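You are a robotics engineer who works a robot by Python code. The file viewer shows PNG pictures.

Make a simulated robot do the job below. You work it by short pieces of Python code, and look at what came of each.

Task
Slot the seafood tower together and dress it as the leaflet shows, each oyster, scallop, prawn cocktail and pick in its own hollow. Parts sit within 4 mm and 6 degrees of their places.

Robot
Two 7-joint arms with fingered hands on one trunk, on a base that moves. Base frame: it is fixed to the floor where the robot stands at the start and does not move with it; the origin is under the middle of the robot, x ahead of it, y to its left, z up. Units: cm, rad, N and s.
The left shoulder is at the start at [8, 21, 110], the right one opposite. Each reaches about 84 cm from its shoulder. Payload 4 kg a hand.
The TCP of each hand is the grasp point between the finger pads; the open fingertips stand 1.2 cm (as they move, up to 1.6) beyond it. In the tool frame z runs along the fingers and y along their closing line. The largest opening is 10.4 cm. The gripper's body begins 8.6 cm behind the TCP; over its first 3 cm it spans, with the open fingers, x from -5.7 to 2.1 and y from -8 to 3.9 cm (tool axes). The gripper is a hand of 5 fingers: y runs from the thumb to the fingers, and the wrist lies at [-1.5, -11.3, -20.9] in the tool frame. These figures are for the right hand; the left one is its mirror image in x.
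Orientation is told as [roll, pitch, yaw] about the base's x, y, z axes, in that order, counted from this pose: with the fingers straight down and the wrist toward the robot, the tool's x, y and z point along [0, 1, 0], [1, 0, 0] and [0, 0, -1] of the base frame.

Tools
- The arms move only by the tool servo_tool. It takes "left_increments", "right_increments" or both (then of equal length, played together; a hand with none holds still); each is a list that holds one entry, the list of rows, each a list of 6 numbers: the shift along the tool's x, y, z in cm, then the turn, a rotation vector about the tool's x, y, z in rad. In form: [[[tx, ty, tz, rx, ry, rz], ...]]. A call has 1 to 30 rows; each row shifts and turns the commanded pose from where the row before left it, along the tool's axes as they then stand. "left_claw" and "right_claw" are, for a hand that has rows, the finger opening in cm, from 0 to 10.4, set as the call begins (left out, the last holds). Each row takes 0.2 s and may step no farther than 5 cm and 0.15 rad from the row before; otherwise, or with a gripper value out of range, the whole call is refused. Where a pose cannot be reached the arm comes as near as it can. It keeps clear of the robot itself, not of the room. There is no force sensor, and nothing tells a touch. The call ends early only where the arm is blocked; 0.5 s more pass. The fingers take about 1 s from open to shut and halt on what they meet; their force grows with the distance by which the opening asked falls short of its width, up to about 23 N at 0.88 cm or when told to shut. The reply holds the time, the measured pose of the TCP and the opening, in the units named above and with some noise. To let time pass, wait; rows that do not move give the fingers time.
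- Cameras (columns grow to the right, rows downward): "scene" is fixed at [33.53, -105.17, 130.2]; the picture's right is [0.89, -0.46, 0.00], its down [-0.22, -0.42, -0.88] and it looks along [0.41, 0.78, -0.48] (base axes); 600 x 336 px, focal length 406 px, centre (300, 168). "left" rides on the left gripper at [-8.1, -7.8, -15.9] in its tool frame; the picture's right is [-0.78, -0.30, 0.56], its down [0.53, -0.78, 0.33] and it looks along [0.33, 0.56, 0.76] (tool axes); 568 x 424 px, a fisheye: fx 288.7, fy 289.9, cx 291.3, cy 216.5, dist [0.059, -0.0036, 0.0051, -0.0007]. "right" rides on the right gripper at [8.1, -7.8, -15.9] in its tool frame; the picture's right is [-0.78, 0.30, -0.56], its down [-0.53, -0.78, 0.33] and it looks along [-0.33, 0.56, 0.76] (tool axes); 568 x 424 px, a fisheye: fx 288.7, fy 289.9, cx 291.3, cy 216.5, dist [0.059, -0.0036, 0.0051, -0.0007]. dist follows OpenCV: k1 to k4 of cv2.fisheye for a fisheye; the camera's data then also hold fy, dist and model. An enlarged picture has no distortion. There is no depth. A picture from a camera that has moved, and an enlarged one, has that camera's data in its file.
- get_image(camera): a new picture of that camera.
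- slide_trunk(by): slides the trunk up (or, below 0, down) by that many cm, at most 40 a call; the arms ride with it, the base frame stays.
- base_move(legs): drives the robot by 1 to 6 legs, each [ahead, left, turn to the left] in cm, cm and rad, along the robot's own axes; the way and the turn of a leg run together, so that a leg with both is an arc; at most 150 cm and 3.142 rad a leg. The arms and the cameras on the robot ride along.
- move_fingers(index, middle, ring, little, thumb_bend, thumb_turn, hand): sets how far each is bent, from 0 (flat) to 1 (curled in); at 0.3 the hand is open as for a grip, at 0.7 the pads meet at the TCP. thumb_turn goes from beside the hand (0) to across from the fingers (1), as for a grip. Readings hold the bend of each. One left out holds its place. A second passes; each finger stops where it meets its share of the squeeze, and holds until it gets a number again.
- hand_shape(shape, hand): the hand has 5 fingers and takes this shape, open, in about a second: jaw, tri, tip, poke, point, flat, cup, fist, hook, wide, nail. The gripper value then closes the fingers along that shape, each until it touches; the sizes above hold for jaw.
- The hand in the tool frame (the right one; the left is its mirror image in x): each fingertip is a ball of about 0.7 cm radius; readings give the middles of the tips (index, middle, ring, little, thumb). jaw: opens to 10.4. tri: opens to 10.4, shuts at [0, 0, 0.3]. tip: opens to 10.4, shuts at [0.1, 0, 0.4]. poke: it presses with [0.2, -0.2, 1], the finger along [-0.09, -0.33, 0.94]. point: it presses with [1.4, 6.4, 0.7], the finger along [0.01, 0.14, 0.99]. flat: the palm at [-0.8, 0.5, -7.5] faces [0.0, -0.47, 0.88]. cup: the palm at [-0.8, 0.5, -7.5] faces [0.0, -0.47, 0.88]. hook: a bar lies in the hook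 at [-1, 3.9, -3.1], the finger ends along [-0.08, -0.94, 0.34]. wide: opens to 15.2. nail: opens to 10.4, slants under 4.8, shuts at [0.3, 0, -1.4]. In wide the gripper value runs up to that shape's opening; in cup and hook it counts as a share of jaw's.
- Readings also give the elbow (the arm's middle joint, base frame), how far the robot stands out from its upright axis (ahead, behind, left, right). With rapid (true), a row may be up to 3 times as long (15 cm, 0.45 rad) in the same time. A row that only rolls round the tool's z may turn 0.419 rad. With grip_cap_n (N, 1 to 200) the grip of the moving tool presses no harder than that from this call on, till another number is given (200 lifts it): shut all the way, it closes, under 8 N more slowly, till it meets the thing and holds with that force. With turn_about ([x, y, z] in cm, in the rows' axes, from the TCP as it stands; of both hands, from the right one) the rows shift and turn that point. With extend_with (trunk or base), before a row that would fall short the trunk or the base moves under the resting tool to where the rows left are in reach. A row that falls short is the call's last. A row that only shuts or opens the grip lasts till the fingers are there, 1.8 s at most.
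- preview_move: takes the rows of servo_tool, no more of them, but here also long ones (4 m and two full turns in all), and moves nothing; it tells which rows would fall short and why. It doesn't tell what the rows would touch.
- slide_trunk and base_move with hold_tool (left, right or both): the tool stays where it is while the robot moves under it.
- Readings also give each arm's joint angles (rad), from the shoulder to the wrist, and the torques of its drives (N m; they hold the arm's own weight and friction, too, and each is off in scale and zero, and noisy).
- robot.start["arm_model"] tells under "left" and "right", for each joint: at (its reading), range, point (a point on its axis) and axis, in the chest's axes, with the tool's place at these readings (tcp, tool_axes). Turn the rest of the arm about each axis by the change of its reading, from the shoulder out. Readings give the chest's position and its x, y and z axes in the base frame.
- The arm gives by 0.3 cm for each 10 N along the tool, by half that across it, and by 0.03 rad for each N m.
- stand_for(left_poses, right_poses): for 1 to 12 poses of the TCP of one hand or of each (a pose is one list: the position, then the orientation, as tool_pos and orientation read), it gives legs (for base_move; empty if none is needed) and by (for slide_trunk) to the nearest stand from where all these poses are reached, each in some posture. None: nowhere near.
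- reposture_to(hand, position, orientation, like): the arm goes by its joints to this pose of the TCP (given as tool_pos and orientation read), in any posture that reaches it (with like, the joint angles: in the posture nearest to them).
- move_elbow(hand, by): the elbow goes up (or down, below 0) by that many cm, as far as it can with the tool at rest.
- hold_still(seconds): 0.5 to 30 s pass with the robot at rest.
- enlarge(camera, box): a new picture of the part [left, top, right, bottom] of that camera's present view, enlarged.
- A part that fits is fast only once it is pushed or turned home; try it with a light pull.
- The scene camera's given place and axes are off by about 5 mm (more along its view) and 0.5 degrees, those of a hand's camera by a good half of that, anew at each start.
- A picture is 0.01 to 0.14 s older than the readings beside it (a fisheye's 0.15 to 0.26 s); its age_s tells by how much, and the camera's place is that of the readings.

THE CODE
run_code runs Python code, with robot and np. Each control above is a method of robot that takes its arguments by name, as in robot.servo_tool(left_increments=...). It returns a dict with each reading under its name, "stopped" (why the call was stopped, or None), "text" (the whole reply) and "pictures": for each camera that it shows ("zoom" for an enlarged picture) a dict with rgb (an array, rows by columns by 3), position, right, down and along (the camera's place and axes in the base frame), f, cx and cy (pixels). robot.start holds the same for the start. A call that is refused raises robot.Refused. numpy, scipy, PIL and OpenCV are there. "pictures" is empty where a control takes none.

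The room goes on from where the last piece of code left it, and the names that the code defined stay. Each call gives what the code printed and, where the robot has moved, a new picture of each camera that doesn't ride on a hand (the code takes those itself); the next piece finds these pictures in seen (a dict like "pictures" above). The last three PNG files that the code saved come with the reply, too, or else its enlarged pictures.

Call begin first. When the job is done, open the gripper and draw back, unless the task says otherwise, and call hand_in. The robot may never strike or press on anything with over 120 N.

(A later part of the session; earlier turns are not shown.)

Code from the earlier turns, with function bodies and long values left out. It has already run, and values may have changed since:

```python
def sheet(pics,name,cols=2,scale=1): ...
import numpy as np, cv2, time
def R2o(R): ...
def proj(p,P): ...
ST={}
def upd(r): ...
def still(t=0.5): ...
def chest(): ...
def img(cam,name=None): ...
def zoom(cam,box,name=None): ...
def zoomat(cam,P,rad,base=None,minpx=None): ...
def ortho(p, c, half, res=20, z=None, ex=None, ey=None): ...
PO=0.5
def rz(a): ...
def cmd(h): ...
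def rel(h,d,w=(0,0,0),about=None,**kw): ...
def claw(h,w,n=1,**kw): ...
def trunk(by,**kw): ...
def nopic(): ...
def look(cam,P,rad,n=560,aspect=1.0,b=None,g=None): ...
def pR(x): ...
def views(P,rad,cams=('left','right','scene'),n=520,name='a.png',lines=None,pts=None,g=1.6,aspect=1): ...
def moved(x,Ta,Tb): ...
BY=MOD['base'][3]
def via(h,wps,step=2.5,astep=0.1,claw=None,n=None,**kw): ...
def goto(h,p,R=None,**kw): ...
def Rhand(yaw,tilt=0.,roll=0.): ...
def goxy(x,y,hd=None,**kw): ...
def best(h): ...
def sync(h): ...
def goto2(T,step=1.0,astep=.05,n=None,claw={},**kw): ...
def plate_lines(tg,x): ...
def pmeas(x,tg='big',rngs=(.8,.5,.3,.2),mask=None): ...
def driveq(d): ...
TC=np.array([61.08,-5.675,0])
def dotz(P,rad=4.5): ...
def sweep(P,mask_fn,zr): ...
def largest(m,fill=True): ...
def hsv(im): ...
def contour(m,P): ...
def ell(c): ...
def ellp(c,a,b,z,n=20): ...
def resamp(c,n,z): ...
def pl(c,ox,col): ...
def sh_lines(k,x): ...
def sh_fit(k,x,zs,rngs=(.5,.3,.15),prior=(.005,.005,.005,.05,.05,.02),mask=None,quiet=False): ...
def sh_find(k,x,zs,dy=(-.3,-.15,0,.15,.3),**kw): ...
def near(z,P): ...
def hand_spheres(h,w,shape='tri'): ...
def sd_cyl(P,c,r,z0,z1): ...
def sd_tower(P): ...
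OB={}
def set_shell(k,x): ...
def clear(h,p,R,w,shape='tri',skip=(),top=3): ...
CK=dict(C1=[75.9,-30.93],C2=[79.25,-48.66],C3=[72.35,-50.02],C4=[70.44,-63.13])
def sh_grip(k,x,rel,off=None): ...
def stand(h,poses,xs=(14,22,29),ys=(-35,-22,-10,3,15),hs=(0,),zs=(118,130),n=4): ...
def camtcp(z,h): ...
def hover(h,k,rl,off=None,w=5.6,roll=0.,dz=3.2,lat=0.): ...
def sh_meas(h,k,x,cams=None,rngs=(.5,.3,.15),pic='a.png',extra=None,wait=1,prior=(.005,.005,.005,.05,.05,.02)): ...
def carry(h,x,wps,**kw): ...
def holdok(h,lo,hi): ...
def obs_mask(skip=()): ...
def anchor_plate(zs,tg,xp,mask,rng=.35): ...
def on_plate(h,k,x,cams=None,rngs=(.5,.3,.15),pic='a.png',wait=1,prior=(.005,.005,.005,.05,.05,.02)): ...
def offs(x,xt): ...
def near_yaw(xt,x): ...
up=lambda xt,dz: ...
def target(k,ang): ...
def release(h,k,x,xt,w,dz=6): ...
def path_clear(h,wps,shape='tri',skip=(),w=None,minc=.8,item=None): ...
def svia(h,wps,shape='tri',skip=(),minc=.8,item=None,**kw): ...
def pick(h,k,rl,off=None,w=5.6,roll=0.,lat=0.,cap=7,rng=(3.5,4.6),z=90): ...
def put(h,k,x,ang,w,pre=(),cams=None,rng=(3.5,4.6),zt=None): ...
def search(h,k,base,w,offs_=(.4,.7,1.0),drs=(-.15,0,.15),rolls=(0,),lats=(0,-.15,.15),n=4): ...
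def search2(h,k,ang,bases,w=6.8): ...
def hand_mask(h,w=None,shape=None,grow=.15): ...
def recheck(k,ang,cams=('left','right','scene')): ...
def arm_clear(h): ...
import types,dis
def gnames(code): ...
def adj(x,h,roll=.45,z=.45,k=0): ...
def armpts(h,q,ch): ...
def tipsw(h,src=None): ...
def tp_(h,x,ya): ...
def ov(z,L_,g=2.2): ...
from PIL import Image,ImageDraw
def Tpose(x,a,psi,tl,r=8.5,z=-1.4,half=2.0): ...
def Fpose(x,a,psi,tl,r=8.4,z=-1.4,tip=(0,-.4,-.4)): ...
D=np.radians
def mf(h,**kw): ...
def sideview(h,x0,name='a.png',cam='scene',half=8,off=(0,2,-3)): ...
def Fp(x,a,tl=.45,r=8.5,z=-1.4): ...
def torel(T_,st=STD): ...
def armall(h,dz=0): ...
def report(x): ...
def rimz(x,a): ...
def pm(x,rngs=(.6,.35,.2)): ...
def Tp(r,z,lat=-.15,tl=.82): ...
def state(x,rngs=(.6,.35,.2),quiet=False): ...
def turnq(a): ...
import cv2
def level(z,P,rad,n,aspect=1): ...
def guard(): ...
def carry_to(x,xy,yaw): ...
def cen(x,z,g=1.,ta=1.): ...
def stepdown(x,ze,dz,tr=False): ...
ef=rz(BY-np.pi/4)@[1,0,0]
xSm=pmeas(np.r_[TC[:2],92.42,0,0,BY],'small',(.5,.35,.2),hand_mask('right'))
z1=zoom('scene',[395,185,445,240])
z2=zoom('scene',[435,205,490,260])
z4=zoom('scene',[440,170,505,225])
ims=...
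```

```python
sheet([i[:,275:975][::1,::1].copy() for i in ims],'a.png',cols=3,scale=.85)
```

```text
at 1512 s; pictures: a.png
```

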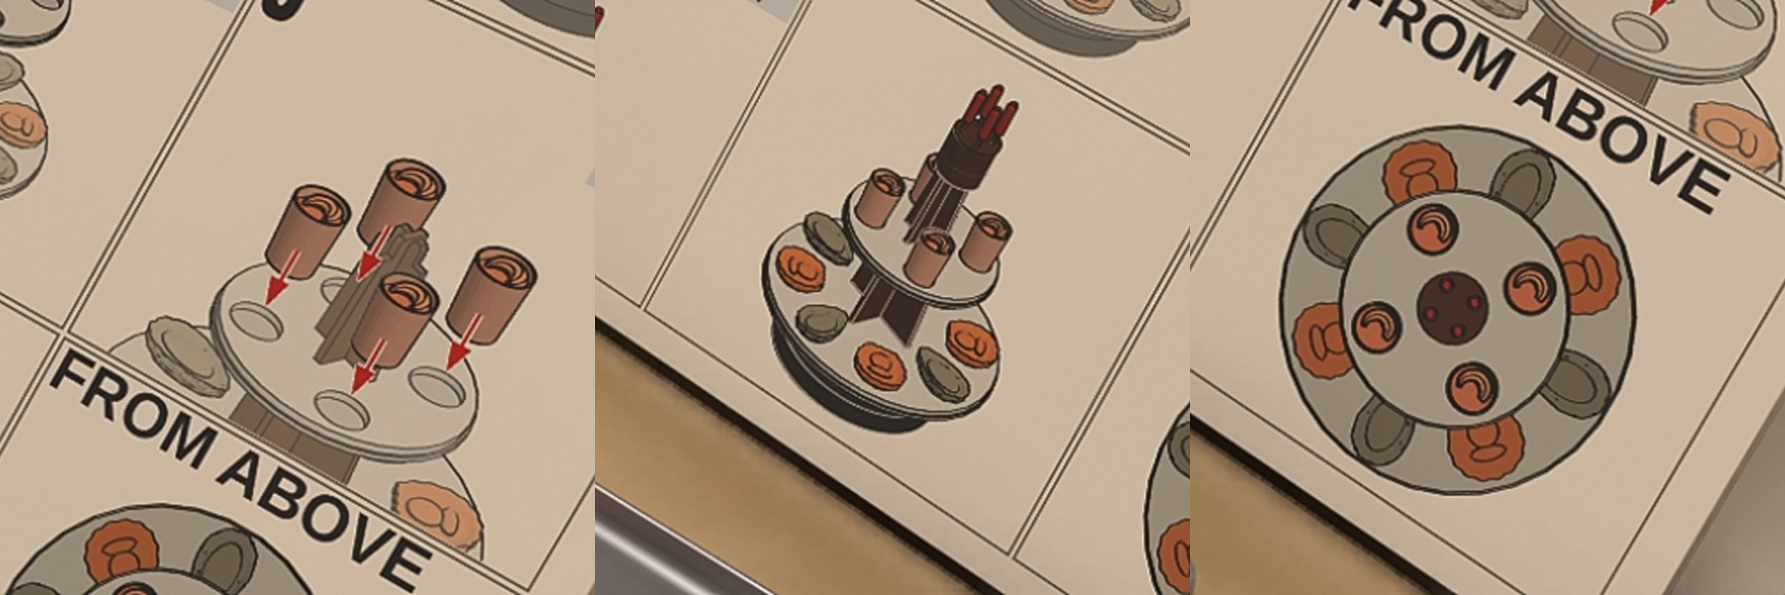

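```python
zz=[zoom('scene',[405,100,445,145]),zoom('scene',[438,112,480,160]),zoom('scene',[450,178,495,222]),zoom('scene',[366,180,402,218])]
sheet([cv2.resize(z['rgb'][:,132:468],(450,450),interpolation=cv2.INTER_CUBIC) for z in zz],'a.png',cols=4)
```

```text
at 1512 s; pictures: a.png
```

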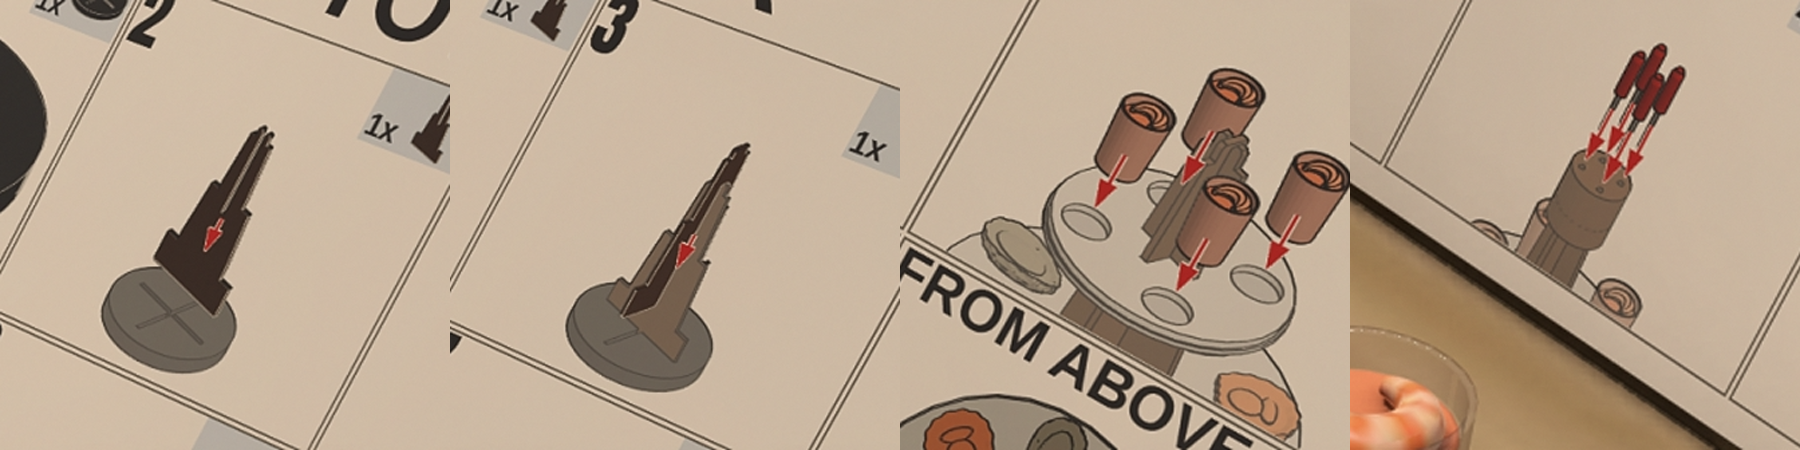

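```python
p_,R_=cmd('left'); via('left',[(p_+[1,0,9],R_)],step=2)
r=upd(robot.hand_shape(shape='tri',hand='left')); claw('left',5,grip_cap_n=10)
r=upd(robot.hand_shape(shape='tri',hand='right')); claw('right',5,grip_cap_n=10)
p_,R_=cmd('right'); svia('right',[(p_+[-3,-4,6],R_),(np.array([44,-25,112.]),Rhand(-.3,.4)),(np.array([44,-38,110.]),Rhand(-.3,0))],step=2.5,astep=.1); print(ST['right_elbow'],ST['right_joint angles'])
svia('left',[(np.array([62,8,112.]),Rhand(-.6,0))],step=2.5,astep=.1); print(ST['left_elbow'],ST['left_joint angles'])
```

```text
[14.04, -17.3, 116.97] [-0.33, 0.115, 0.632, 1.913, 0.215, -1.428, -0.44]
[33.05, 33.92, 120.22] [1.726, 0.494, -1.735, 2.089, 0.471, -1.3, 0.087]
at 1527 s; pictures: scene
```

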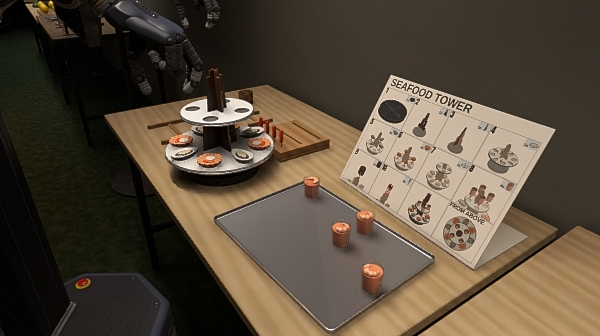

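```python
goxy(18,-25,0); still(.5); sync('left'); sync('right')
svia('left',[(np.array([55,20,122.]),Rhand(-.4,.2))],step=2.5,astep=.1)
trunk(-16); still(1); sync('left'); sync('right'); print(cmd('left')[0],cmd('right')[0],arm_clear('left'),ST['right_elbow'],ST['right_joint angles'])
print(CK)
svia('right',[(np.array([73,-56,90.]),Rhand(.5))],step=2.5,astep=.1); still(); print(ST['right_elbow'],ST['right_joint angles'])
b=img('right'); pics=[]
for k_ in CK:
    pics.append(look('right',np.r_[CK[k_][:2],78],4,450,1,g=1.4)['rgb'])
for k_ in CK:
    pics.append(look('scene',np.r_[CK[k_][:2],78],4,450,1,g=1.4)['rgb'])
sheet(pics,'a.png',cols=4)
```

```text
drive None  [17.75, -24.51, -0.001]
trunk None  [17.86, -24.44, 130.6]
[ 54.955  19.949 105.922] [ 63.017 -49.084  93.746] ((28.9, 'small'), 105) [27.17, -43.76, 100.41] [-0.325, 0.12, 0.627, 1.908, 0.213, -1.428, -0.442]
{'C1': [75.9, -30.93], 'C2': [79.25, -48.66], 'C3': [72.35, -50.02], 'C4': [70.44, -63.13]}
[40.45, -44.71, 104.38] [0.045, 0.569, 0.616, 1.262, 0.264, -1.449, -1.124]
at 1540 s; pictures: scene, a.png
```

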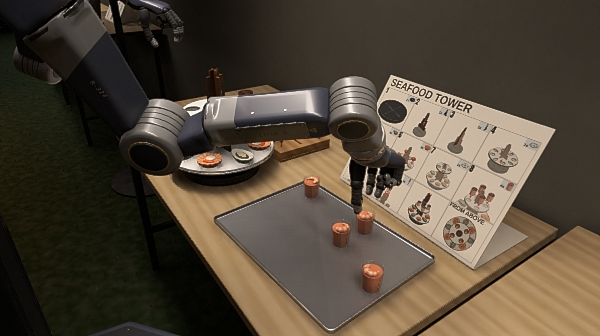

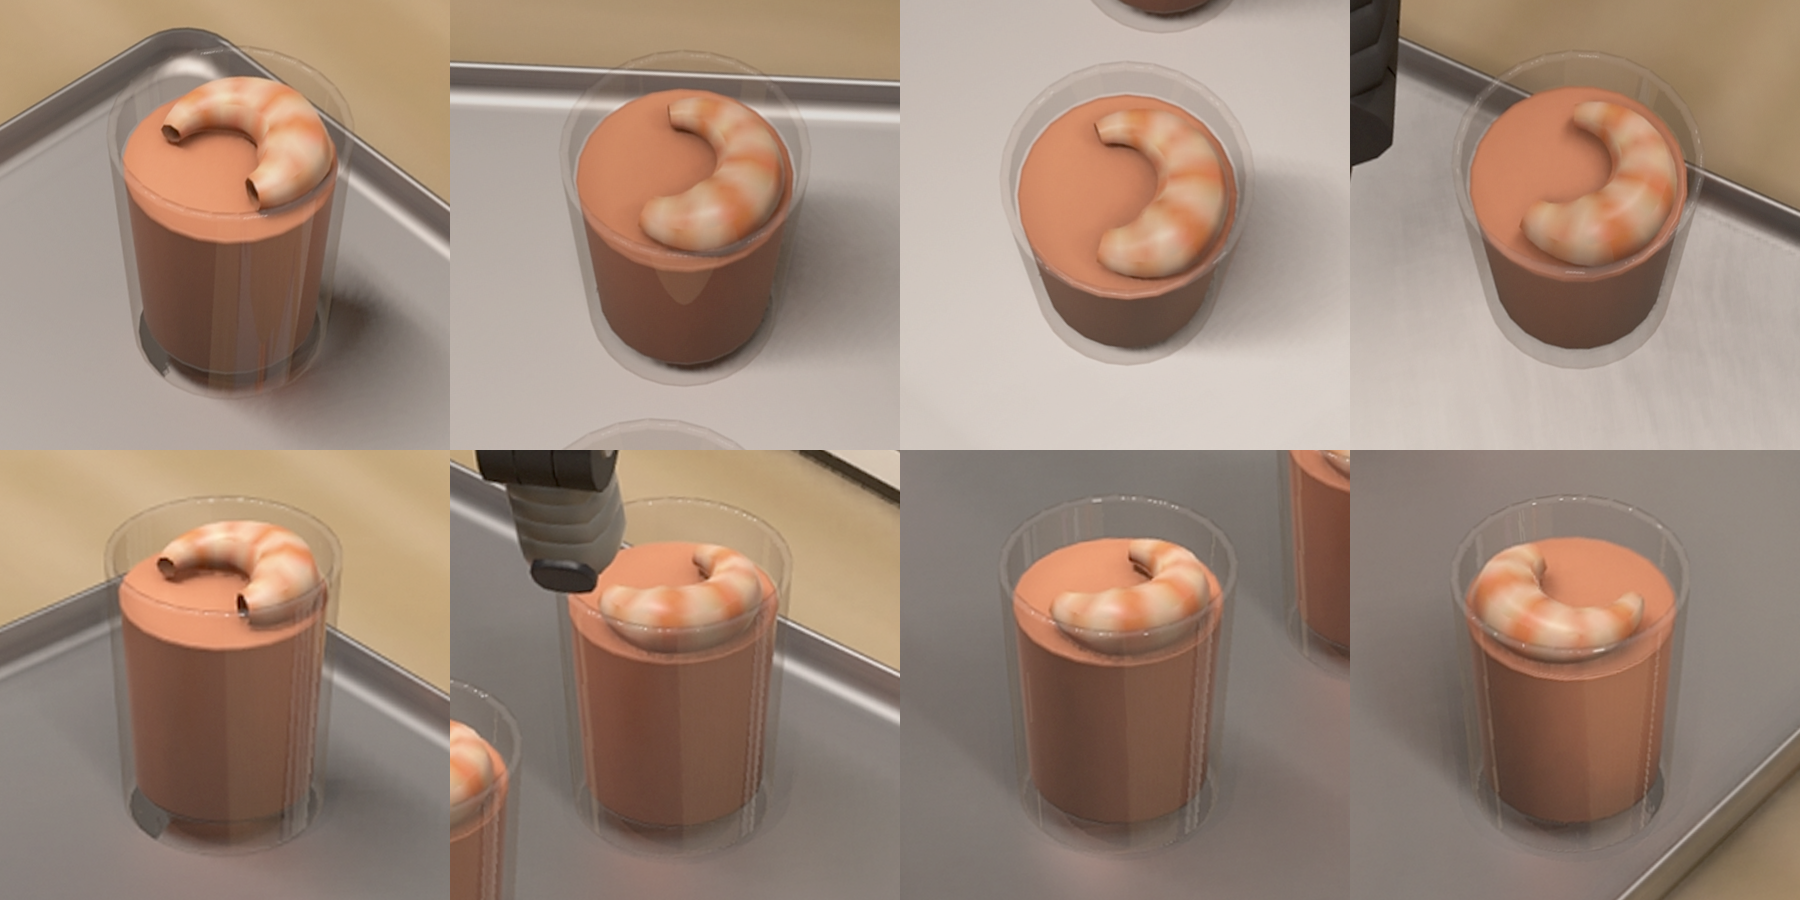

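```python
from scipy.optimize import least_squares
from scipy.ndimage import map_coordinates, gaussian_filter
ANG72=np.linspace(0,2*np.pi,72,endpoint=False); CIRC=np.c_[np.cos(ANG72),np.sin(ANG72),0*ANG72]
GS=np.array([1.62,.5,1.8,4.25])   # sauce: r0,z0,r1,z1 over the glass's foot
def fr_pts(x,s): return x[:3]+np.r_[CIRC*s[0]+[0,0,s[1]],CIRC*s[2]+[0,0,s[3]]]@pR(x).T
def redness(z):
    if 'red' not in z:
        a=gaussian_filter(z['rgb'].astype(float),(1.2,1.2,0)); z['red']=(a[...,0]-a[...,1])/(a.sum(2)+30)
    return z['red']
def sil_edges(z,P,rng,chan,mask=None,n=90,thr=.04,sign=1):
    uv=proj(z,P); idx=cv2.convexHull(uv.astype(np.float32),returnPoints=False)[:,0]; idx=np.r_[idx,idx[0]]; U=uv[idx]; Q=P[idx]
    L=np.r_[0,np.cumsum(np.linalg.norm(np.diff(U,axis=0),axis=1))]; t=(np.arange(n)+.5)/n*L[-1]; j=np.clip(np.searchsorted(L,t)-1,0,len(U)-2); f=((t-L[j])/(L[j+1]-L[j]+1e-9))[:,None]
    u=U[j]*(1-f)+U[j+1]*f; q=Q[j]*(1-f)+Q[j+1]*f; d=U[j+1]-U[j]; N=np.c_[d[:,1],-d[:,0]]; N/=np.linalg.norm(N,axis=1)[:,None]+1e-9; N*=np.sign(((u-uv.mean(0))*N).sum(1))[:,None]
    sc=z['f']/((P.mean(0)-z['position'])@z['along']); s=np.linspace(-rng,rng,41)*sc; w=max(.06*sc,2)
    def smp(o): 
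        X=u[:,None]+(s[None,:,None]+o)*N[:,None]-PO; return map_coordinates(chan,[X[...,1],X[...,0]],order=1,mode='nearest')
    g=sign*(smp(-w)-smp(w)); k=g.argmax(1); ok=(g.max(1)>thr)&(k>0)&(k<40); H,W_=chan.shape; ok&=(u[:,0]>4)&(u[:,0]<W_-4)&(u[:,1]>4)&(u[:,1]<H-4)
    if mask is not None: ok&=mask(z,q)
    gm=np.clip(g-.7*g.max(1)[:,None],0,None)*(np.abs(np.arange(41)[None]-k[:,None])*(s[1]-s[0])<2*w); off=(gm*s).sum(1)/(gm.sum(1)+1e-9)
    return (u+off[:,None]*N)[ok],N[ok],sc
def sil_fit(x,zs,s,chanf,rngs=(.6,.35,.2),mask=None,prior=(.005,.005,.005,.3,.3),free=False,thr=.04,sign=1,tag='glass'):
    x=np.array(x,float); x0=x.copy(); s=np.array(s,float); s0=s.copy()
    for rng in rngs:
        Ed=[sil_edges(z,fr_pts(x,s),rng,chanf(z),mask,thr=thr,sign=sign) for z in zs]
        def res(v):
            P=fr_pts(np.r_[v[:5],0],v[5:] if free else s); r=[((N@proj(z,P).T).max(1)-(N*u).sum(1))/sc for z,(u,N,sc) in zip(zs,Ed) if len(u)]
            return np.concatenate(r+[np.array(prior)*(v[:5]-x0[:5])]+([.02*(v[5:]-s0)] if free else []))
        o=least_squares(res,np.r_[x[:5],s] if free else x[:5],loss='cauchy',f_scale=.04); x[:5]=o.x[:5]
        if free: s=o.x[5:]
    r=o.fun[:sum(len(e[0]) for e in Ed)]
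    print(' fit',tag,x[:3].round(2),np.degrees(x[3:5]).round(1),'med %.3f in %.2f'%(np.median(np.abs(r)),(np.abs(r)<.06).mean()),[len(e[0]) for e in Ed],s.round(2) if free else '')
    return (x,s) if free else x
def gshots(P,rad,cams):
    zs=[zoomat(c_,np.array(P,float),rad,img(c_)) for c_ in cams]; nopic(); return [z for z in zs if z is not None]
XC={}; SS=[]
for k_ in CK:
    x=np.r_[CK[k_][:2],75.35,0,0,0]; zs=gshots(x[:3]+[0,0,2.5],4,('right','scene'))
    x,s=sil_fit(x,zs,GS,redness,prior=(.005,.005,5,5,5),free=True); XC[k_]=x; SS.append(s)
print(np.mean(SS,0))
```

```text
fit glass [ 75.89 -31.09  75.35] [ 0.1 -0.2] med 0.045 in 0.61 [73, 74] [1.61 0.75 1.8  4.46]
 fit glass [ 79.07 -48.9   75.35] [-0.5 -0.2] med 0.017 in 0.94 [90, 80] [1.55 0.69 1.84 4.49]
 fit glass [ 72.2  -50.1   75.35] [-0.1 -0. ] med 0.019 in 0.92 [90, 87] [1.55 0.65 1.82 4.52]
 fit glass [ 70.36 -63.16  75.35] [-0.4 -0.2] med 0.018 in 0.90 [90, 87] [1.54 0.57 1.83 4.44]
[1.564 0.666 1.822 4.479]
at 1540 s; pictures: none.png
```

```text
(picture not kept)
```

```python
GS=np.array([1.55,.64,1.83,4.48])
def prawn(x,cam,show=None):
    c_=x[:3]+pR(np.r_[x[:5],0])@[0,0,4.95]; z=zoomat(cam,c_,3,img(cam)); nopic()
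    aa=np.radians(np.arange(0,360,3)); rr=np.array([.95,1.1,1.25]); P=c_+np.array([[r*np.cos(a),r*np.sin(a),0] for a in aa for r in rr]); uv=proj(z,P)-PO
    a=gaussian_filter(z['rgb'].astype(float),(1,1,0)); v=np.stack([map_coordinates(a[...,i],[uv[:,1],uv[:,0]],order=1) for i in range(3)],1).reshape(len(aa),3,3).mean(1)
    if show is not None: show.append((z,c_))
    return v
pics=[]
for k_ in CK:
    sh_=[]; prawn(XC[k_],'right',sh_); z,c_=sh_[0]; o=np.array(ortho(z,c_,2.25,res=100)).copy()
    for a in range(0,360,15):
        u=np.array([-np.sin(np.radians(a)),-np.cos(np.radians(a))]); cv2.line(o,tuple((225+u*(190 if a%90 else 150)).astype(int)),tuple((225+u*220).astype(int)),(0,255,255),1)
    cv2.circle(o,(225,225),3,(0,0,255),-1); pics.append(o)
sheet(pics,'a.png',cols=4)
```

```text
at 1540 s; pictures: none.png, a.png
```

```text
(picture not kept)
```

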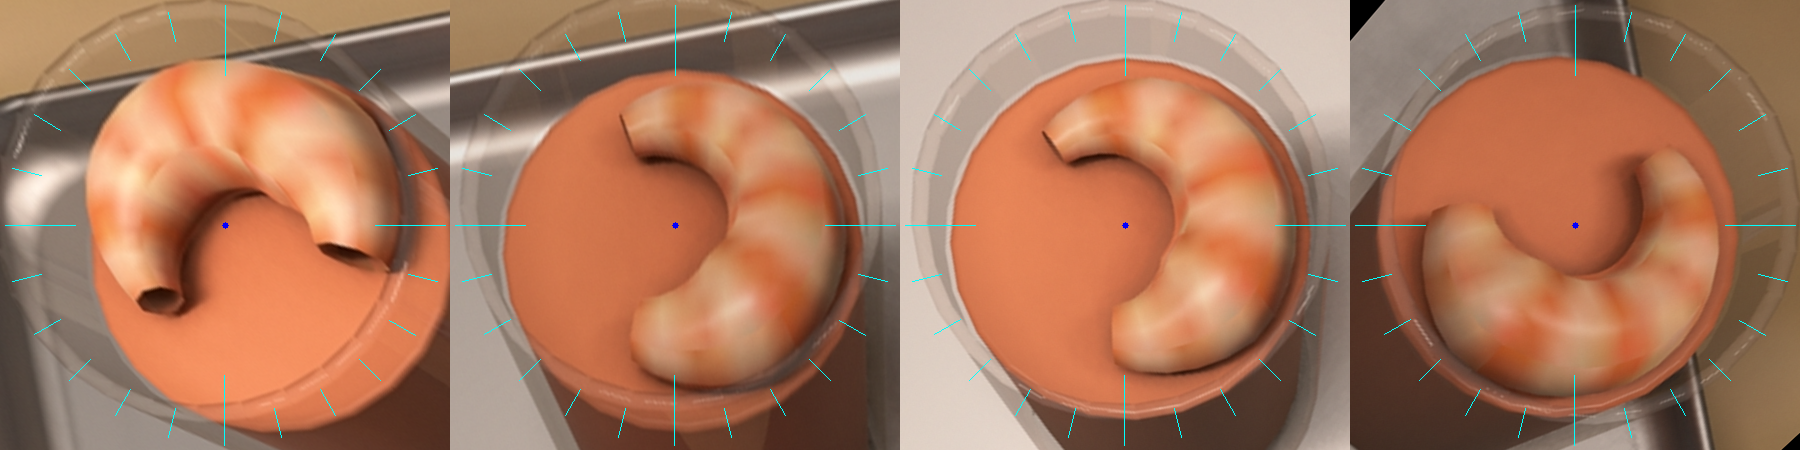

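```python
PD={'C1':13,'C2':-86,'C3':-72,'C4':195}
for k_ in XC: XC[k_][3:5]=0; XC[k_][5]=D(PD[k_])
def slot(a): a=BY+D(a); return np.r_[TC[:2]+6.6*np.array([np.cos(a),np.sin(a)]),91.82,0,0,BY]
def set_glass(k,x): c_=x[:3].copy(); OB[k]=lambda P:sd_cyl(P,c_[:2],2.1,c_[2],c_[2]+5.2)
for k_ in XC: set_glass(k_,XC[k_])
GH=4.2
for nm,a,h_ in(('A',45,'left'),('B',135,'left'),('C',-135,'right'),('D',-45,'right')):
    print(nm,h_,[(y,clear(h_,slot(a)[:3]+[0,0,GH],Rhand(D(y)),5.0,top=1)[0][0]) for y in range(-90,121,15) if clear(h_,slot(a)[:3]+[0,0,GH],Rhand(D(y)),5.0,top=1)[0][0]>0])
for k_,h_ in(('C2','right'),('C3','left'),('C3','right'),('C4','right'),('C1','left')):
    print(k_,h_,[(y,clear(h_,XC[k_][:3]+[0,0,GH],Rhand(D(y)),5.4,skip=(k_,),top=1)[0][0]) for y in range(-75,150,15)])
```

```text
A left [(-75, 0.32), (-60, 1.44), (-45, 2.38), (-30, 2.42), (-15, 2.42), (0, 1.79), (15, 0.83), (60, 0.18), (90, 0.07), (105, 1.0), (120, 0.44)]
B left [(15, 0.35), (30, 1.47), (45, 2.4), (60, 2.42), (75, 2.42), (90, 1.77), (105, 0.81)]
C right [(-90, 0.06), (-75, 1.06), (-60, 2.01), (-45, 2.42), (-30, 2.42), (-15, 2.11), (0, 1.12), (15, 0.02)]
D right [(-90, 0.47), (-75, 0.8), (-30, 0.14), (0, 0.03), (15, 1.03), (30, 1.99), (45, 2.42), (60, 2.42), (75, 2.13), (90, 1.15), (105, 0.04)]
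C2 right [(-75, 2.77), (-60, 2.99), (-45, 2.72), (-30, 1.64), (-15, 0.65), (0, -0.03), (15, -0.14), (30, 0.39), (45, 1.3), (60, 2.37), (75, 3.45), (90, 4.36), (105, 3.89), (120, 2.98), (135, 1.91)]
C3 left [(-75, 2.57), (-60, 2.28), (-45, 1.89), (-30, 0.76), (-15, -0.14), (0, -0.47), (15, -0.41), (30, -0.32), (45, 0.45), (60, 1.53), (75, 2.67), (90, 3.6), (105, 4.5), (120, 3.76), (135, 2.72)]
C3 right [(-75, 3.89), (-60, 2.98), (-45, 1.91), (-30, 0.78), (-15, -0.13), (0, -0.47), (15, -0.41), (30, -0.33), (45, 0.44), (60, 1.51), (75, 2.15), (90, 2.44), (105, 2.77), (120, 2.99), (135, 2.72)]
C4 right [(-75, 6.48), (-60, 7.22), (-45, 8.19), (-30, 9.26), (-15, 10.35), (0, 9.49), (15, 8.3), (30, 7.17), (45, 6.24), (60, 5.67), (75, 5.56), (90, 5.56), (105, 5.72), (120, 6.34), (135, 6.02)]
C1 left [(-75, 6.21), (-60, 5.28), (-45, 5.26), (-30, 6.16), (-15, 7.62), (0, 7.57), (15, 7.56), (30, 7.66), (45, 8.02), (60, 8.52), (75, 8.63), (90, 8.75), (105, 8.43), (120, 7.37), (135, 6.66)]
at 1540 s; pictures: none, as the robot has not moved
```

```python
pp=XC['C4'][:3]+[0,0,GH]; ps=slot(-135)[:3]+[0,0,GH]
print(stand('right',[(pp,Rhand(D(122))),(pp+[0,0,8],Rhand(D(122)))],xs=(18,25),ys=(-45,-35,-25),hs=(0,.3),zs=(112,122)))
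print(stand('right',[(ps,Rhand(D(-58))),(ps+[0,0,8],Rhand(D(-58)))],xs=(8,16),ys=(0,12,24),hs=(0,-.4),zs=(130,140)))
print(stand('right',[(ps,Rhand(D(-25))),(ps+[0,0,8],Rhand(D(-25)))],xs=(8,16),ys=(-12,0,12),hs=(0,-.4),zs=(130,140)))
```

```text
[(0.51, (25, -45, 122, 0.3), 107), (0.47, (25, -45, 122, 0), 106), (0.43, (18, -45, 122, 0.3), 107), (0.4, (25, -45, 112, 0.3), 103)]
[(0.5, (8, 24, 140, -0.4), 113), (0.47, (8, 24, 130, -0.4), 118), (0.45, (16, 24, 140, 0), 110), (0.43, (8, 24, 140, 0), 110)]
[(0.64, (8, 12, 140, -0.4), 112), (0.6, (8, 12, 130, -0.4), 113), (0.55, (8, 0, 140, -0.4), 114), (0.55, (8, 12, 140, 0), 110)]
at 1540 s; pictures: none, as the robot has not moved
```

```python
def gmask(h):
    m1=hand_mask(h); return m1
def gmeas(h,x,cams,rngs=(.6,.35,.2),prior=(.005,.005,.005,.3,.3),extra=None):
    still(); zs=gshots(x[:3]+[0,0,2.5],3.8,cams); m1=hand_mask(h); m=m1 if extra is None else (lambda z,P:m1(z,P)&extra(z,P))
    return sil_fit(x,zs,GS,redness,rngs,m,prior)
def gpick(h,k,yaw,w=5.3,cap=8,lift=1.2):
    x=XC[k].copy(); R=Rhand(yaw); g=lambda x:x[:3]+[0,0,GH]-R@[0,.07,0]
    claw(h,w); svia(h,[(g(x)+[0,0,6],R),(g(x)+[0,0,3],R)],step=2.,astep=.1,skip=(k,))
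    x1=gmeas(h,x,(h,),prior=(.005,.005,5,5,5),extra=obs_mask((k,))); dlt=cmd(h)[0]-best(h)[0]; print('  moved',(x1-x)[:2].round(2),'cmd-cam',dlt.round(2))
    if np.abs((x1-x)[:2]).max()>.6: raise RuntimeError('not where expected')
    x[:2]=x1[:2]; print('  clearance',clear(h,g(x),R,w,skip=(k,)))
    goto(h,g(x)+dlt*.7+[0,0,2],R,n=2); goto(h,g(x)+dlt*.7,R,step=.5)
    claw(h,0,grip_cap_n=3); still(); claw(h,0,grip_cap_n=cap); still(); print('  opening',ST[h+'_opening'],ST[h+'_fingertips'][:2],ST[h+'_fingertips'][4]); holdok(h,3.1,4.3)
    OB.pop(k); rel(h,[0,0,lift],step=.4); holdok(h,3.1,4.3)
    return gmeas(h,x+[0,0,lift,0,0,0],(h,'scene'),extra=obs_mask())
h='right';k='C4'
goxy(22,-35); still(1); sync('left'); sync('right'); print(cmd('left')[0],arm_clear('left'),cmd(h)[0])
x=gpick(h,k,D(80)); print(ST['right_joint angles'],ST['right_elbow'])
views(x[:3]+[0,0,3],6,cams=('right','scene'),n=600,lines=[fr_pts(x,GS)[:72],fr_pts(x,GS)[72:]])
```

```text
drive None  [21.74, -34.89, -0.001]
[ 59.275   9.529 105.996] ((21.6, 'small'), 105) [ 77.368 -66.654  90.047]
 fit glass [ 70.23 -63.22  75.35] [ 0.2 -0.1] med 0.007 in 0.93 [89] 
  moved [-0.13 -0.05] cmd-cam [ 0.11  0.07 -0.1 ]
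  clearance [(5.83, 'C3'), (9.33, 'C2'), (16.87, 'leaf')]
  opening 3.41 [[0.97, 2.22, 0.41], [-0.9, 2.21, 0.37]] [-0.02, -2.66, 0.29]
 fit glass [ 70.31 -63.38  76.69] [ 1.4 -3. ] med 0.034 in 0.79 [61, 56] 
[0.232, 0.567, 0.415, 0.894, 0.375, -1.674, -1.965] [44.03, -58.82, 104.12]
at 1554 s; pictures: scene, none.png, a.png
```

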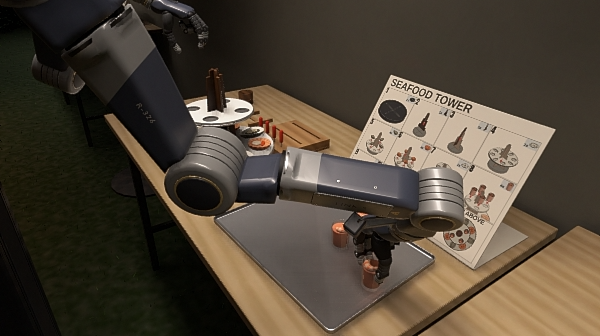

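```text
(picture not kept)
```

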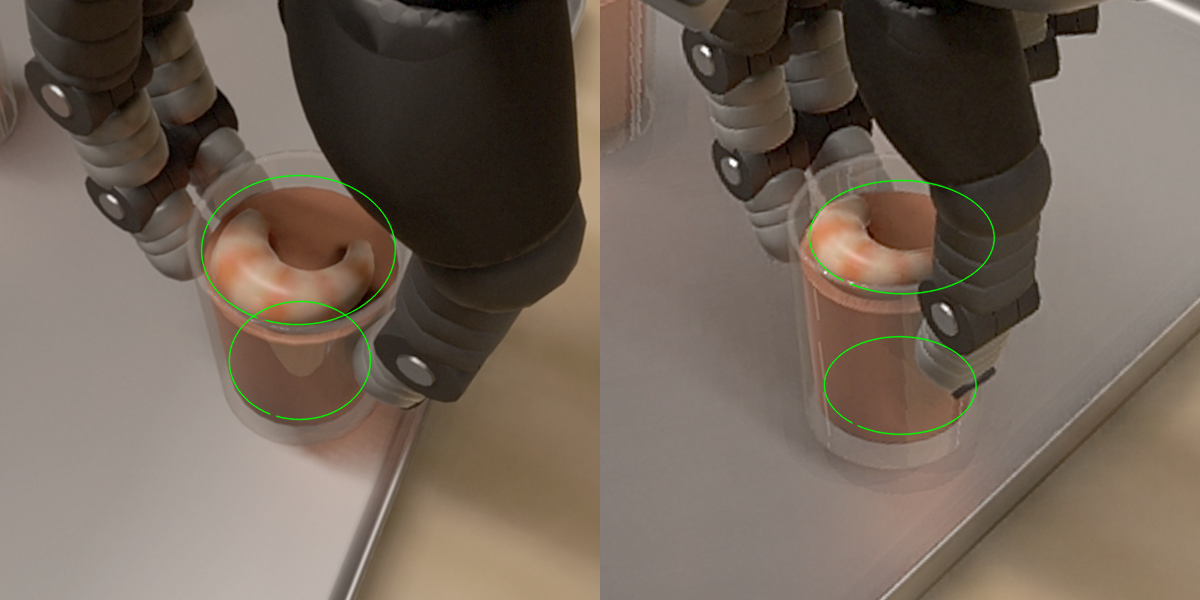

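```python
for i in range(3):
    x=gmeas(h,x,(h,'scene'),extra=obs_mask()); print(ST['time_s'],ST['right_opening'],best(h)[0]); still(1)
views(x[:3]+[0,0,3],5,cams=('right','scene'),n=600,lines=[fr_pts(x,GS)[:72],fr_pts(x,GS)[72:]])
```

```text
fit glass [ 70.27 -63.41  76.75] [ 1.5 -0.8] med 0.014 in 0.85 [47, 15] 
1554.8 3.4 [ 70.192 -63.314  80.775]
 fit glass [ 70.28 -63.37  76.71] [ 2.1 -3.2] med 0.020 in 0.76 [52, 44] 
1556.3 3.36 [ 70.192 -63.314  80.772]
 fit glass [ 70.32 -63.36  76.74] [ 2.9 -3.8] med 0.017 in 0.76 [48, 39] 
1557.8 3.32 [ 70.192 -63.314  80.772]
at 1559 s; pictures: scene, none.png, a.png
```

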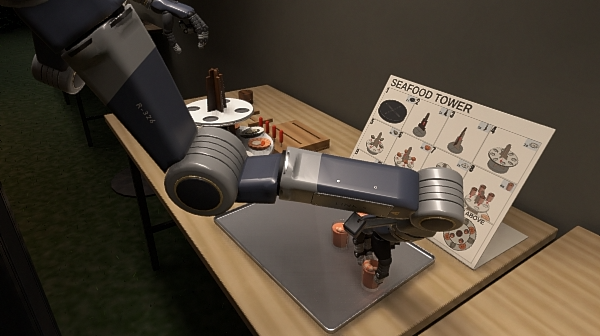

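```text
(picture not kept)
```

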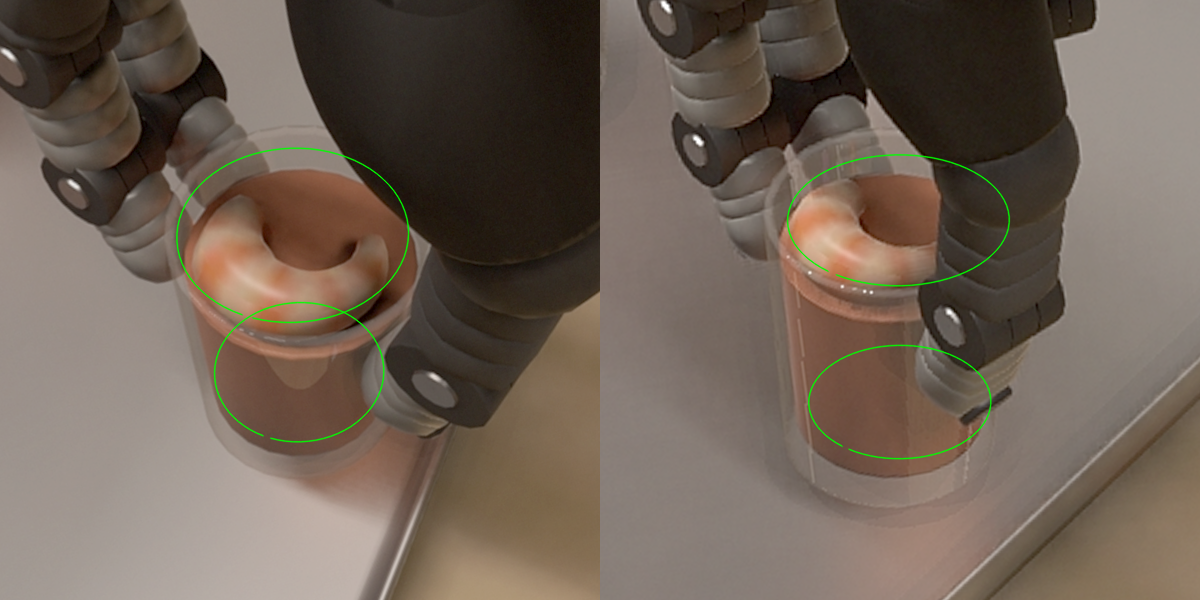

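```python
def sil_fit(x,zs,s,chanf,rngs=(.6,.35,.2),mask=None,prior=(.005,.005,.005,.3,.3),free=False,thr=.04,sign=1,tag='glass'):
    x=np.array(x,float); x0=x.copy(); s=np.array(s,float); s0=s.copy()
    for rng in rngs:
        Ed=[sil_edges(z,fr_pts(x,s),rng,chanf(z),mask,thr=thr,sign=sign) for z in zs]
        def res(v):
            P=fr_pts(np.r_[v[:5],x0[5]],v[5:] if free else s); r=[((N@proj(z,P).T).max(1)-(N*u).sum(1))/sc for z,(u,N,sc) in zip(zs,Ed) if len(u)]
            return np.concatenate(r+[np.array(prior)*(v[:5]-x0[:5])]+([.02*(v[5:]-s0)] if free else []))
        o=least_squares(res,np.r_[x[:5],s] if free else x[:5],loss='cauchy',f_scale=.04); x[:5]=o.x[:5]
        if free: s=o.x[5:]
    r=o.fun[:sum(len(e[0]) for e in Ed)]
    print(' fit',tag,x[:3].round(2),'lean',np.degrees(pR(x)[:2,2]).round(1),'med %.3f in %.2f'%(np.median(np.abs(r)),(np.abs(r)<.06).mean()),[len(e[0]) for e in Ed],s.round(2) if free else '')
    return (x,s) if free else x
def glines(x):
    a=fr_pts(x,GS); b=fr_pts(x,[1.73,0,2.08,5.15]); return [a[:72],a[72:],b[:72],b[72:]]
x[3:5]=0
for i in range(2): x=gmeas(h,x,(h,'scene'),extra=obs_mask()); still(2)
print(cmd(h)[1].T@pR(x)[:,2])
views(x[:3]+[0,0,3],5,cams=('right','scene'),n=600,lines=glines(x))
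```

```text
fit glass [ 70.17 -63.26  76.55] lean [ 1.1 -2.3] med 0.025 in 0.75 [70, 57] 
 fit glass [ 70.25 -63.37  76.67] lean [-2.  -1.9] med 0.027 in 0.73 [71, 57] 
[ 0.028 -0.038 -0.999]
at 1564 s; pictures: scene, none.png, a.png
```

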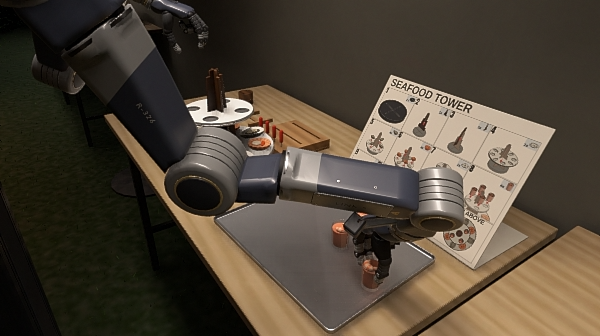

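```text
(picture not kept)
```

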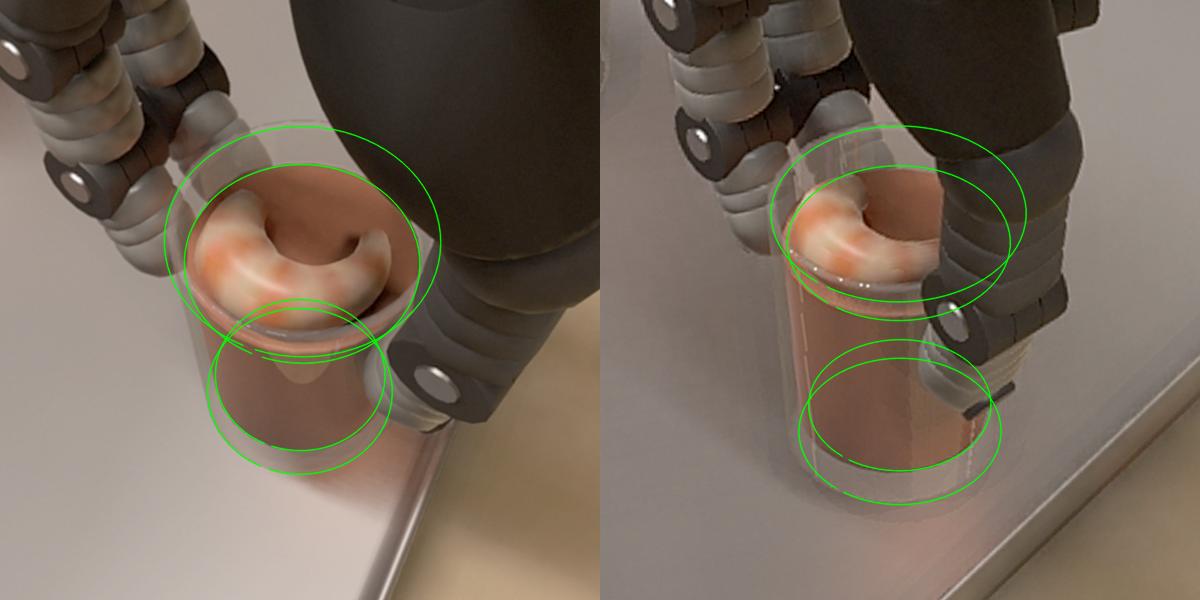

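```python
p_,R_=cmd(h); Ta=(p_,R_); svia(h,[(p_,Rhand(D(-10)))],astep=.1); holdok(h,3.1,4.3); x=moved(x,Ta,cmd(h)); x=gmeas(h,x,(h,'scene'),extra=obs_mask())
rel(h,[0,0,-.8],n=3); rel(h,[0,0,-.45],n=4); x[2]-=1.25; x=gmeas(h,x,(h,'scene'),extra=obs_mask())
claw(h,4.3); claw(h,5.3); rel(h,[0,0,3.2],step=.8)
x[2]=75.35; x[3:5]=0; x=gmeas(h,x,(h,'scene'),prior=(.005,.005,5,5,5),extra=obs_mask()); XC[k]=x; set_glass(k,x)
def pview(x,cam,tg=None):
    c_=x[:3]+[0,0,4.7]; z=zoomat(cam,c_,3,img(cam)); o=np.array(ortho(z,c_,2.25,res=100)).copy()
    for a in range(0,360,15):
        u=np.array([-np.sin(np.radians(a)),-np.cos(np.radians(a))]); cv2.line(o,tuple((225+u*(190 if a%90 else 150)).astype(int)),tuple((225+u*220).astype(int)),(0,255,255),1)
    u=np.array([-np.sin(x[5]),-np.cos(x[5])]); v=np.array([u[1],-u[0]]); cv2.line(o,(225,225),tuple((225+u*200).astype(int)),(0,255,0),1); cv2.line(o,tuple((225-u*45+v*170).astype(int)),tuple((225-u*45-v*170).astype(int)),(0,255,0),1)
    return o
sheet([pview(x,h),pview(x,'scene')],'a.png'); print(np.degrees(x[5]))
```

```text
fit glass [ 70.13 -63.3   76.53] lean [-0.5  0.9] med 0.023 in 0.93 [70, 57] 
 fit glass [ 70.17 -63.33  75.26] lean [-1.   1.3] med 0.007 in 0.93 [70, 52] 
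 fit glass [ 70.04 -63.3   75.35] lean [0.  0.2] med 0.017 in 0.94 [79, 82] 
104.99999999999997
at 1574 s; pictures: scene, none.png, a.png
```

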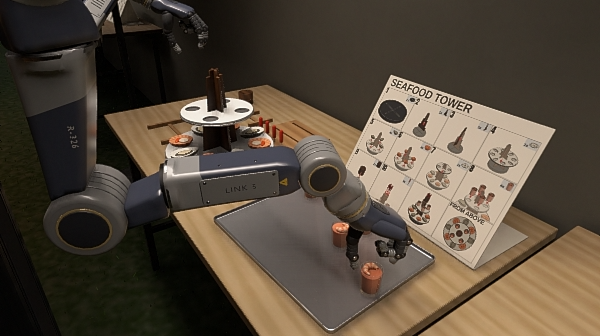

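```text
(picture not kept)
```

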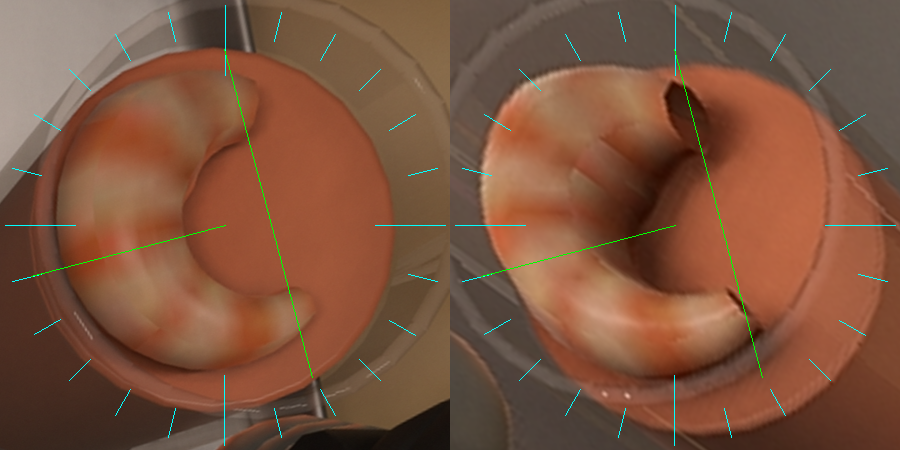

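```python
x=gpick(h,k,D(65)); Ta=cmd(h); p_,R_=Ta
it=(R_.T@(x[:3]+[0,0,2]-p_),3.0)
svia(h,[(p_+[0,0,8],R_),(np.array([63,-55,94.]),Rhand(D(-10)))],step=2,astep=.09,item=it); holdok(h,3.1,4.3); x=moved(x,Ta,cmd(h))
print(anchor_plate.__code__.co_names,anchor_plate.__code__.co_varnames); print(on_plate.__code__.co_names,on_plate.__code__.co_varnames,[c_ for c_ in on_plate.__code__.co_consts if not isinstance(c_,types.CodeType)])
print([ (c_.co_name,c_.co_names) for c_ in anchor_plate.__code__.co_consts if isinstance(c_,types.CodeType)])
print(ST['right_joint angles'],ST['right_elbow'])
```

```text
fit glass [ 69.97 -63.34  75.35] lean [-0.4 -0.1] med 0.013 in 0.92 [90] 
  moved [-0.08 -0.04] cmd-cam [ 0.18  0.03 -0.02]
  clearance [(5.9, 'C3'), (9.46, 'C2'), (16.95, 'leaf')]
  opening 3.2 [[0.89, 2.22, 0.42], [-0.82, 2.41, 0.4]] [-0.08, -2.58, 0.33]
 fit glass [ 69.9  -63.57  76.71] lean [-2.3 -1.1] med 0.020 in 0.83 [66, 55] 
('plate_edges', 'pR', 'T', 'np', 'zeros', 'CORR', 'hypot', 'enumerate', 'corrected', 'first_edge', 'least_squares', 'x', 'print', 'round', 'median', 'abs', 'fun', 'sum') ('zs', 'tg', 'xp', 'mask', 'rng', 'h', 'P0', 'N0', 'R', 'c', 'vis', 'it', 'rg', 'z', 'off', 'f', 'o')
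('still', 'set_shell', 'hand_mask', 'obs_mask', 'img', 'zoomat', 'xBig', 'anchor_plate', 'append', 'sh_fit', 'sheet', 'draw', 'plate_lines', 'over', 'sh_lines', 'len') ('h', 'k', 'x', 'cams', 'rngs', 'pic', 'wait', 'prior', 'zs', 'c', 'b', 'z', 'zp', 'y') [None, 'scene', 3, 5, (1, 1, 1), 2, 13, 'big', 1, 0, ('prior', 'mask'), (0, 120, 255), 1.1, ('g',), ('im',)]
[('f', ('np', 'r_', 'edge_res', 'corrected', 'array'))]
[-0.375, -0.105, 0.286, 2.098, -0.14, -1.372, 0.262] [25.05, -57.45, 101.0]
at 1589 s; pictures: scene, none.png
```

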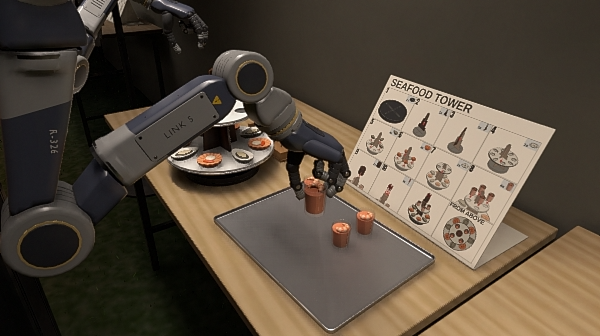

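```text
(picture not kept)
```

```python
print(ST['left_elbow']); Ta=cmd(h); trunk(8); goxy(10,3); still(1); sync('left'); sync('right'); x=moved(x,Ta,cmd(h)); holdok(h,3.0,4.3); print(x,ST['left_elbow'],cmd('left')[0])
x[3:5]=0
def gT(h,x,xt):
    p,R=cmd(h); W=rz(xt[5]-x[5]); return lambda dz:(xt[:3]+[0,0,dz]+W@(p-x[:3]),W@R)
xt=near_yaw(slot(-135),x); T_=gT(h,x,xt); print(R2o(T_(0)[1]),clear(h,*T_(0),5.0))
Ta=cmd(h); svia(h,[T_(3.5)],step=1.5,astep=.08,item=it); goto(h,*T_(1.5),step=.7); x=moved(x,Ta,cmd(h)); still()
zs=[zoomat(h,x[:3]+[0,0,2],4,img(h)),zoomat(h,xSm[:3],10,img(h))]; p0_=[z['position'].copy() for z in zs]
xSm=np.r_[TC[:2],92.42,0,0,BY]
r_=anchor_plate(zs,'small',xSm,hand_mask(h)); print(type(r_),[z['position']-p for z,p in zip(zs,p0_)], [z['position']-p for z,p in zip(r_,p0_)] if r_ is not None else None)
views(xt[:3]+[0,0,2.5],6,cams=('right','scene'),n=600,lines=glines(x)+plate_lines('small',xSm))
```

```text
[27.57, 2.09, 105.17]
trunk None  [22.1, -34.81, 138.45]
drive None  [10.14, 2.73, -0.002]
[ 50.864 -16.994  97.986  -0.044  -0.008   0.521] [15.58, 40.04, 113.4] [ 47.624  47.407 113.903]
[ 0.    0.   -0.47] [(2.25, 'small'), (2.96, 'tower'), (11.35, 'O2')]
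 anchor right [-0.01  0.06  0.19] [-0.2  0.1  0.1] med 0.010 15
<class 'list'> [array([0., 0., 0.]), array([0., 0., 0.])] [array([ 0.004, -0.108, -0.169]), array([ 0.004, -0.108, -0.169])]
at 1599 s; pictures: scene, a.png
```

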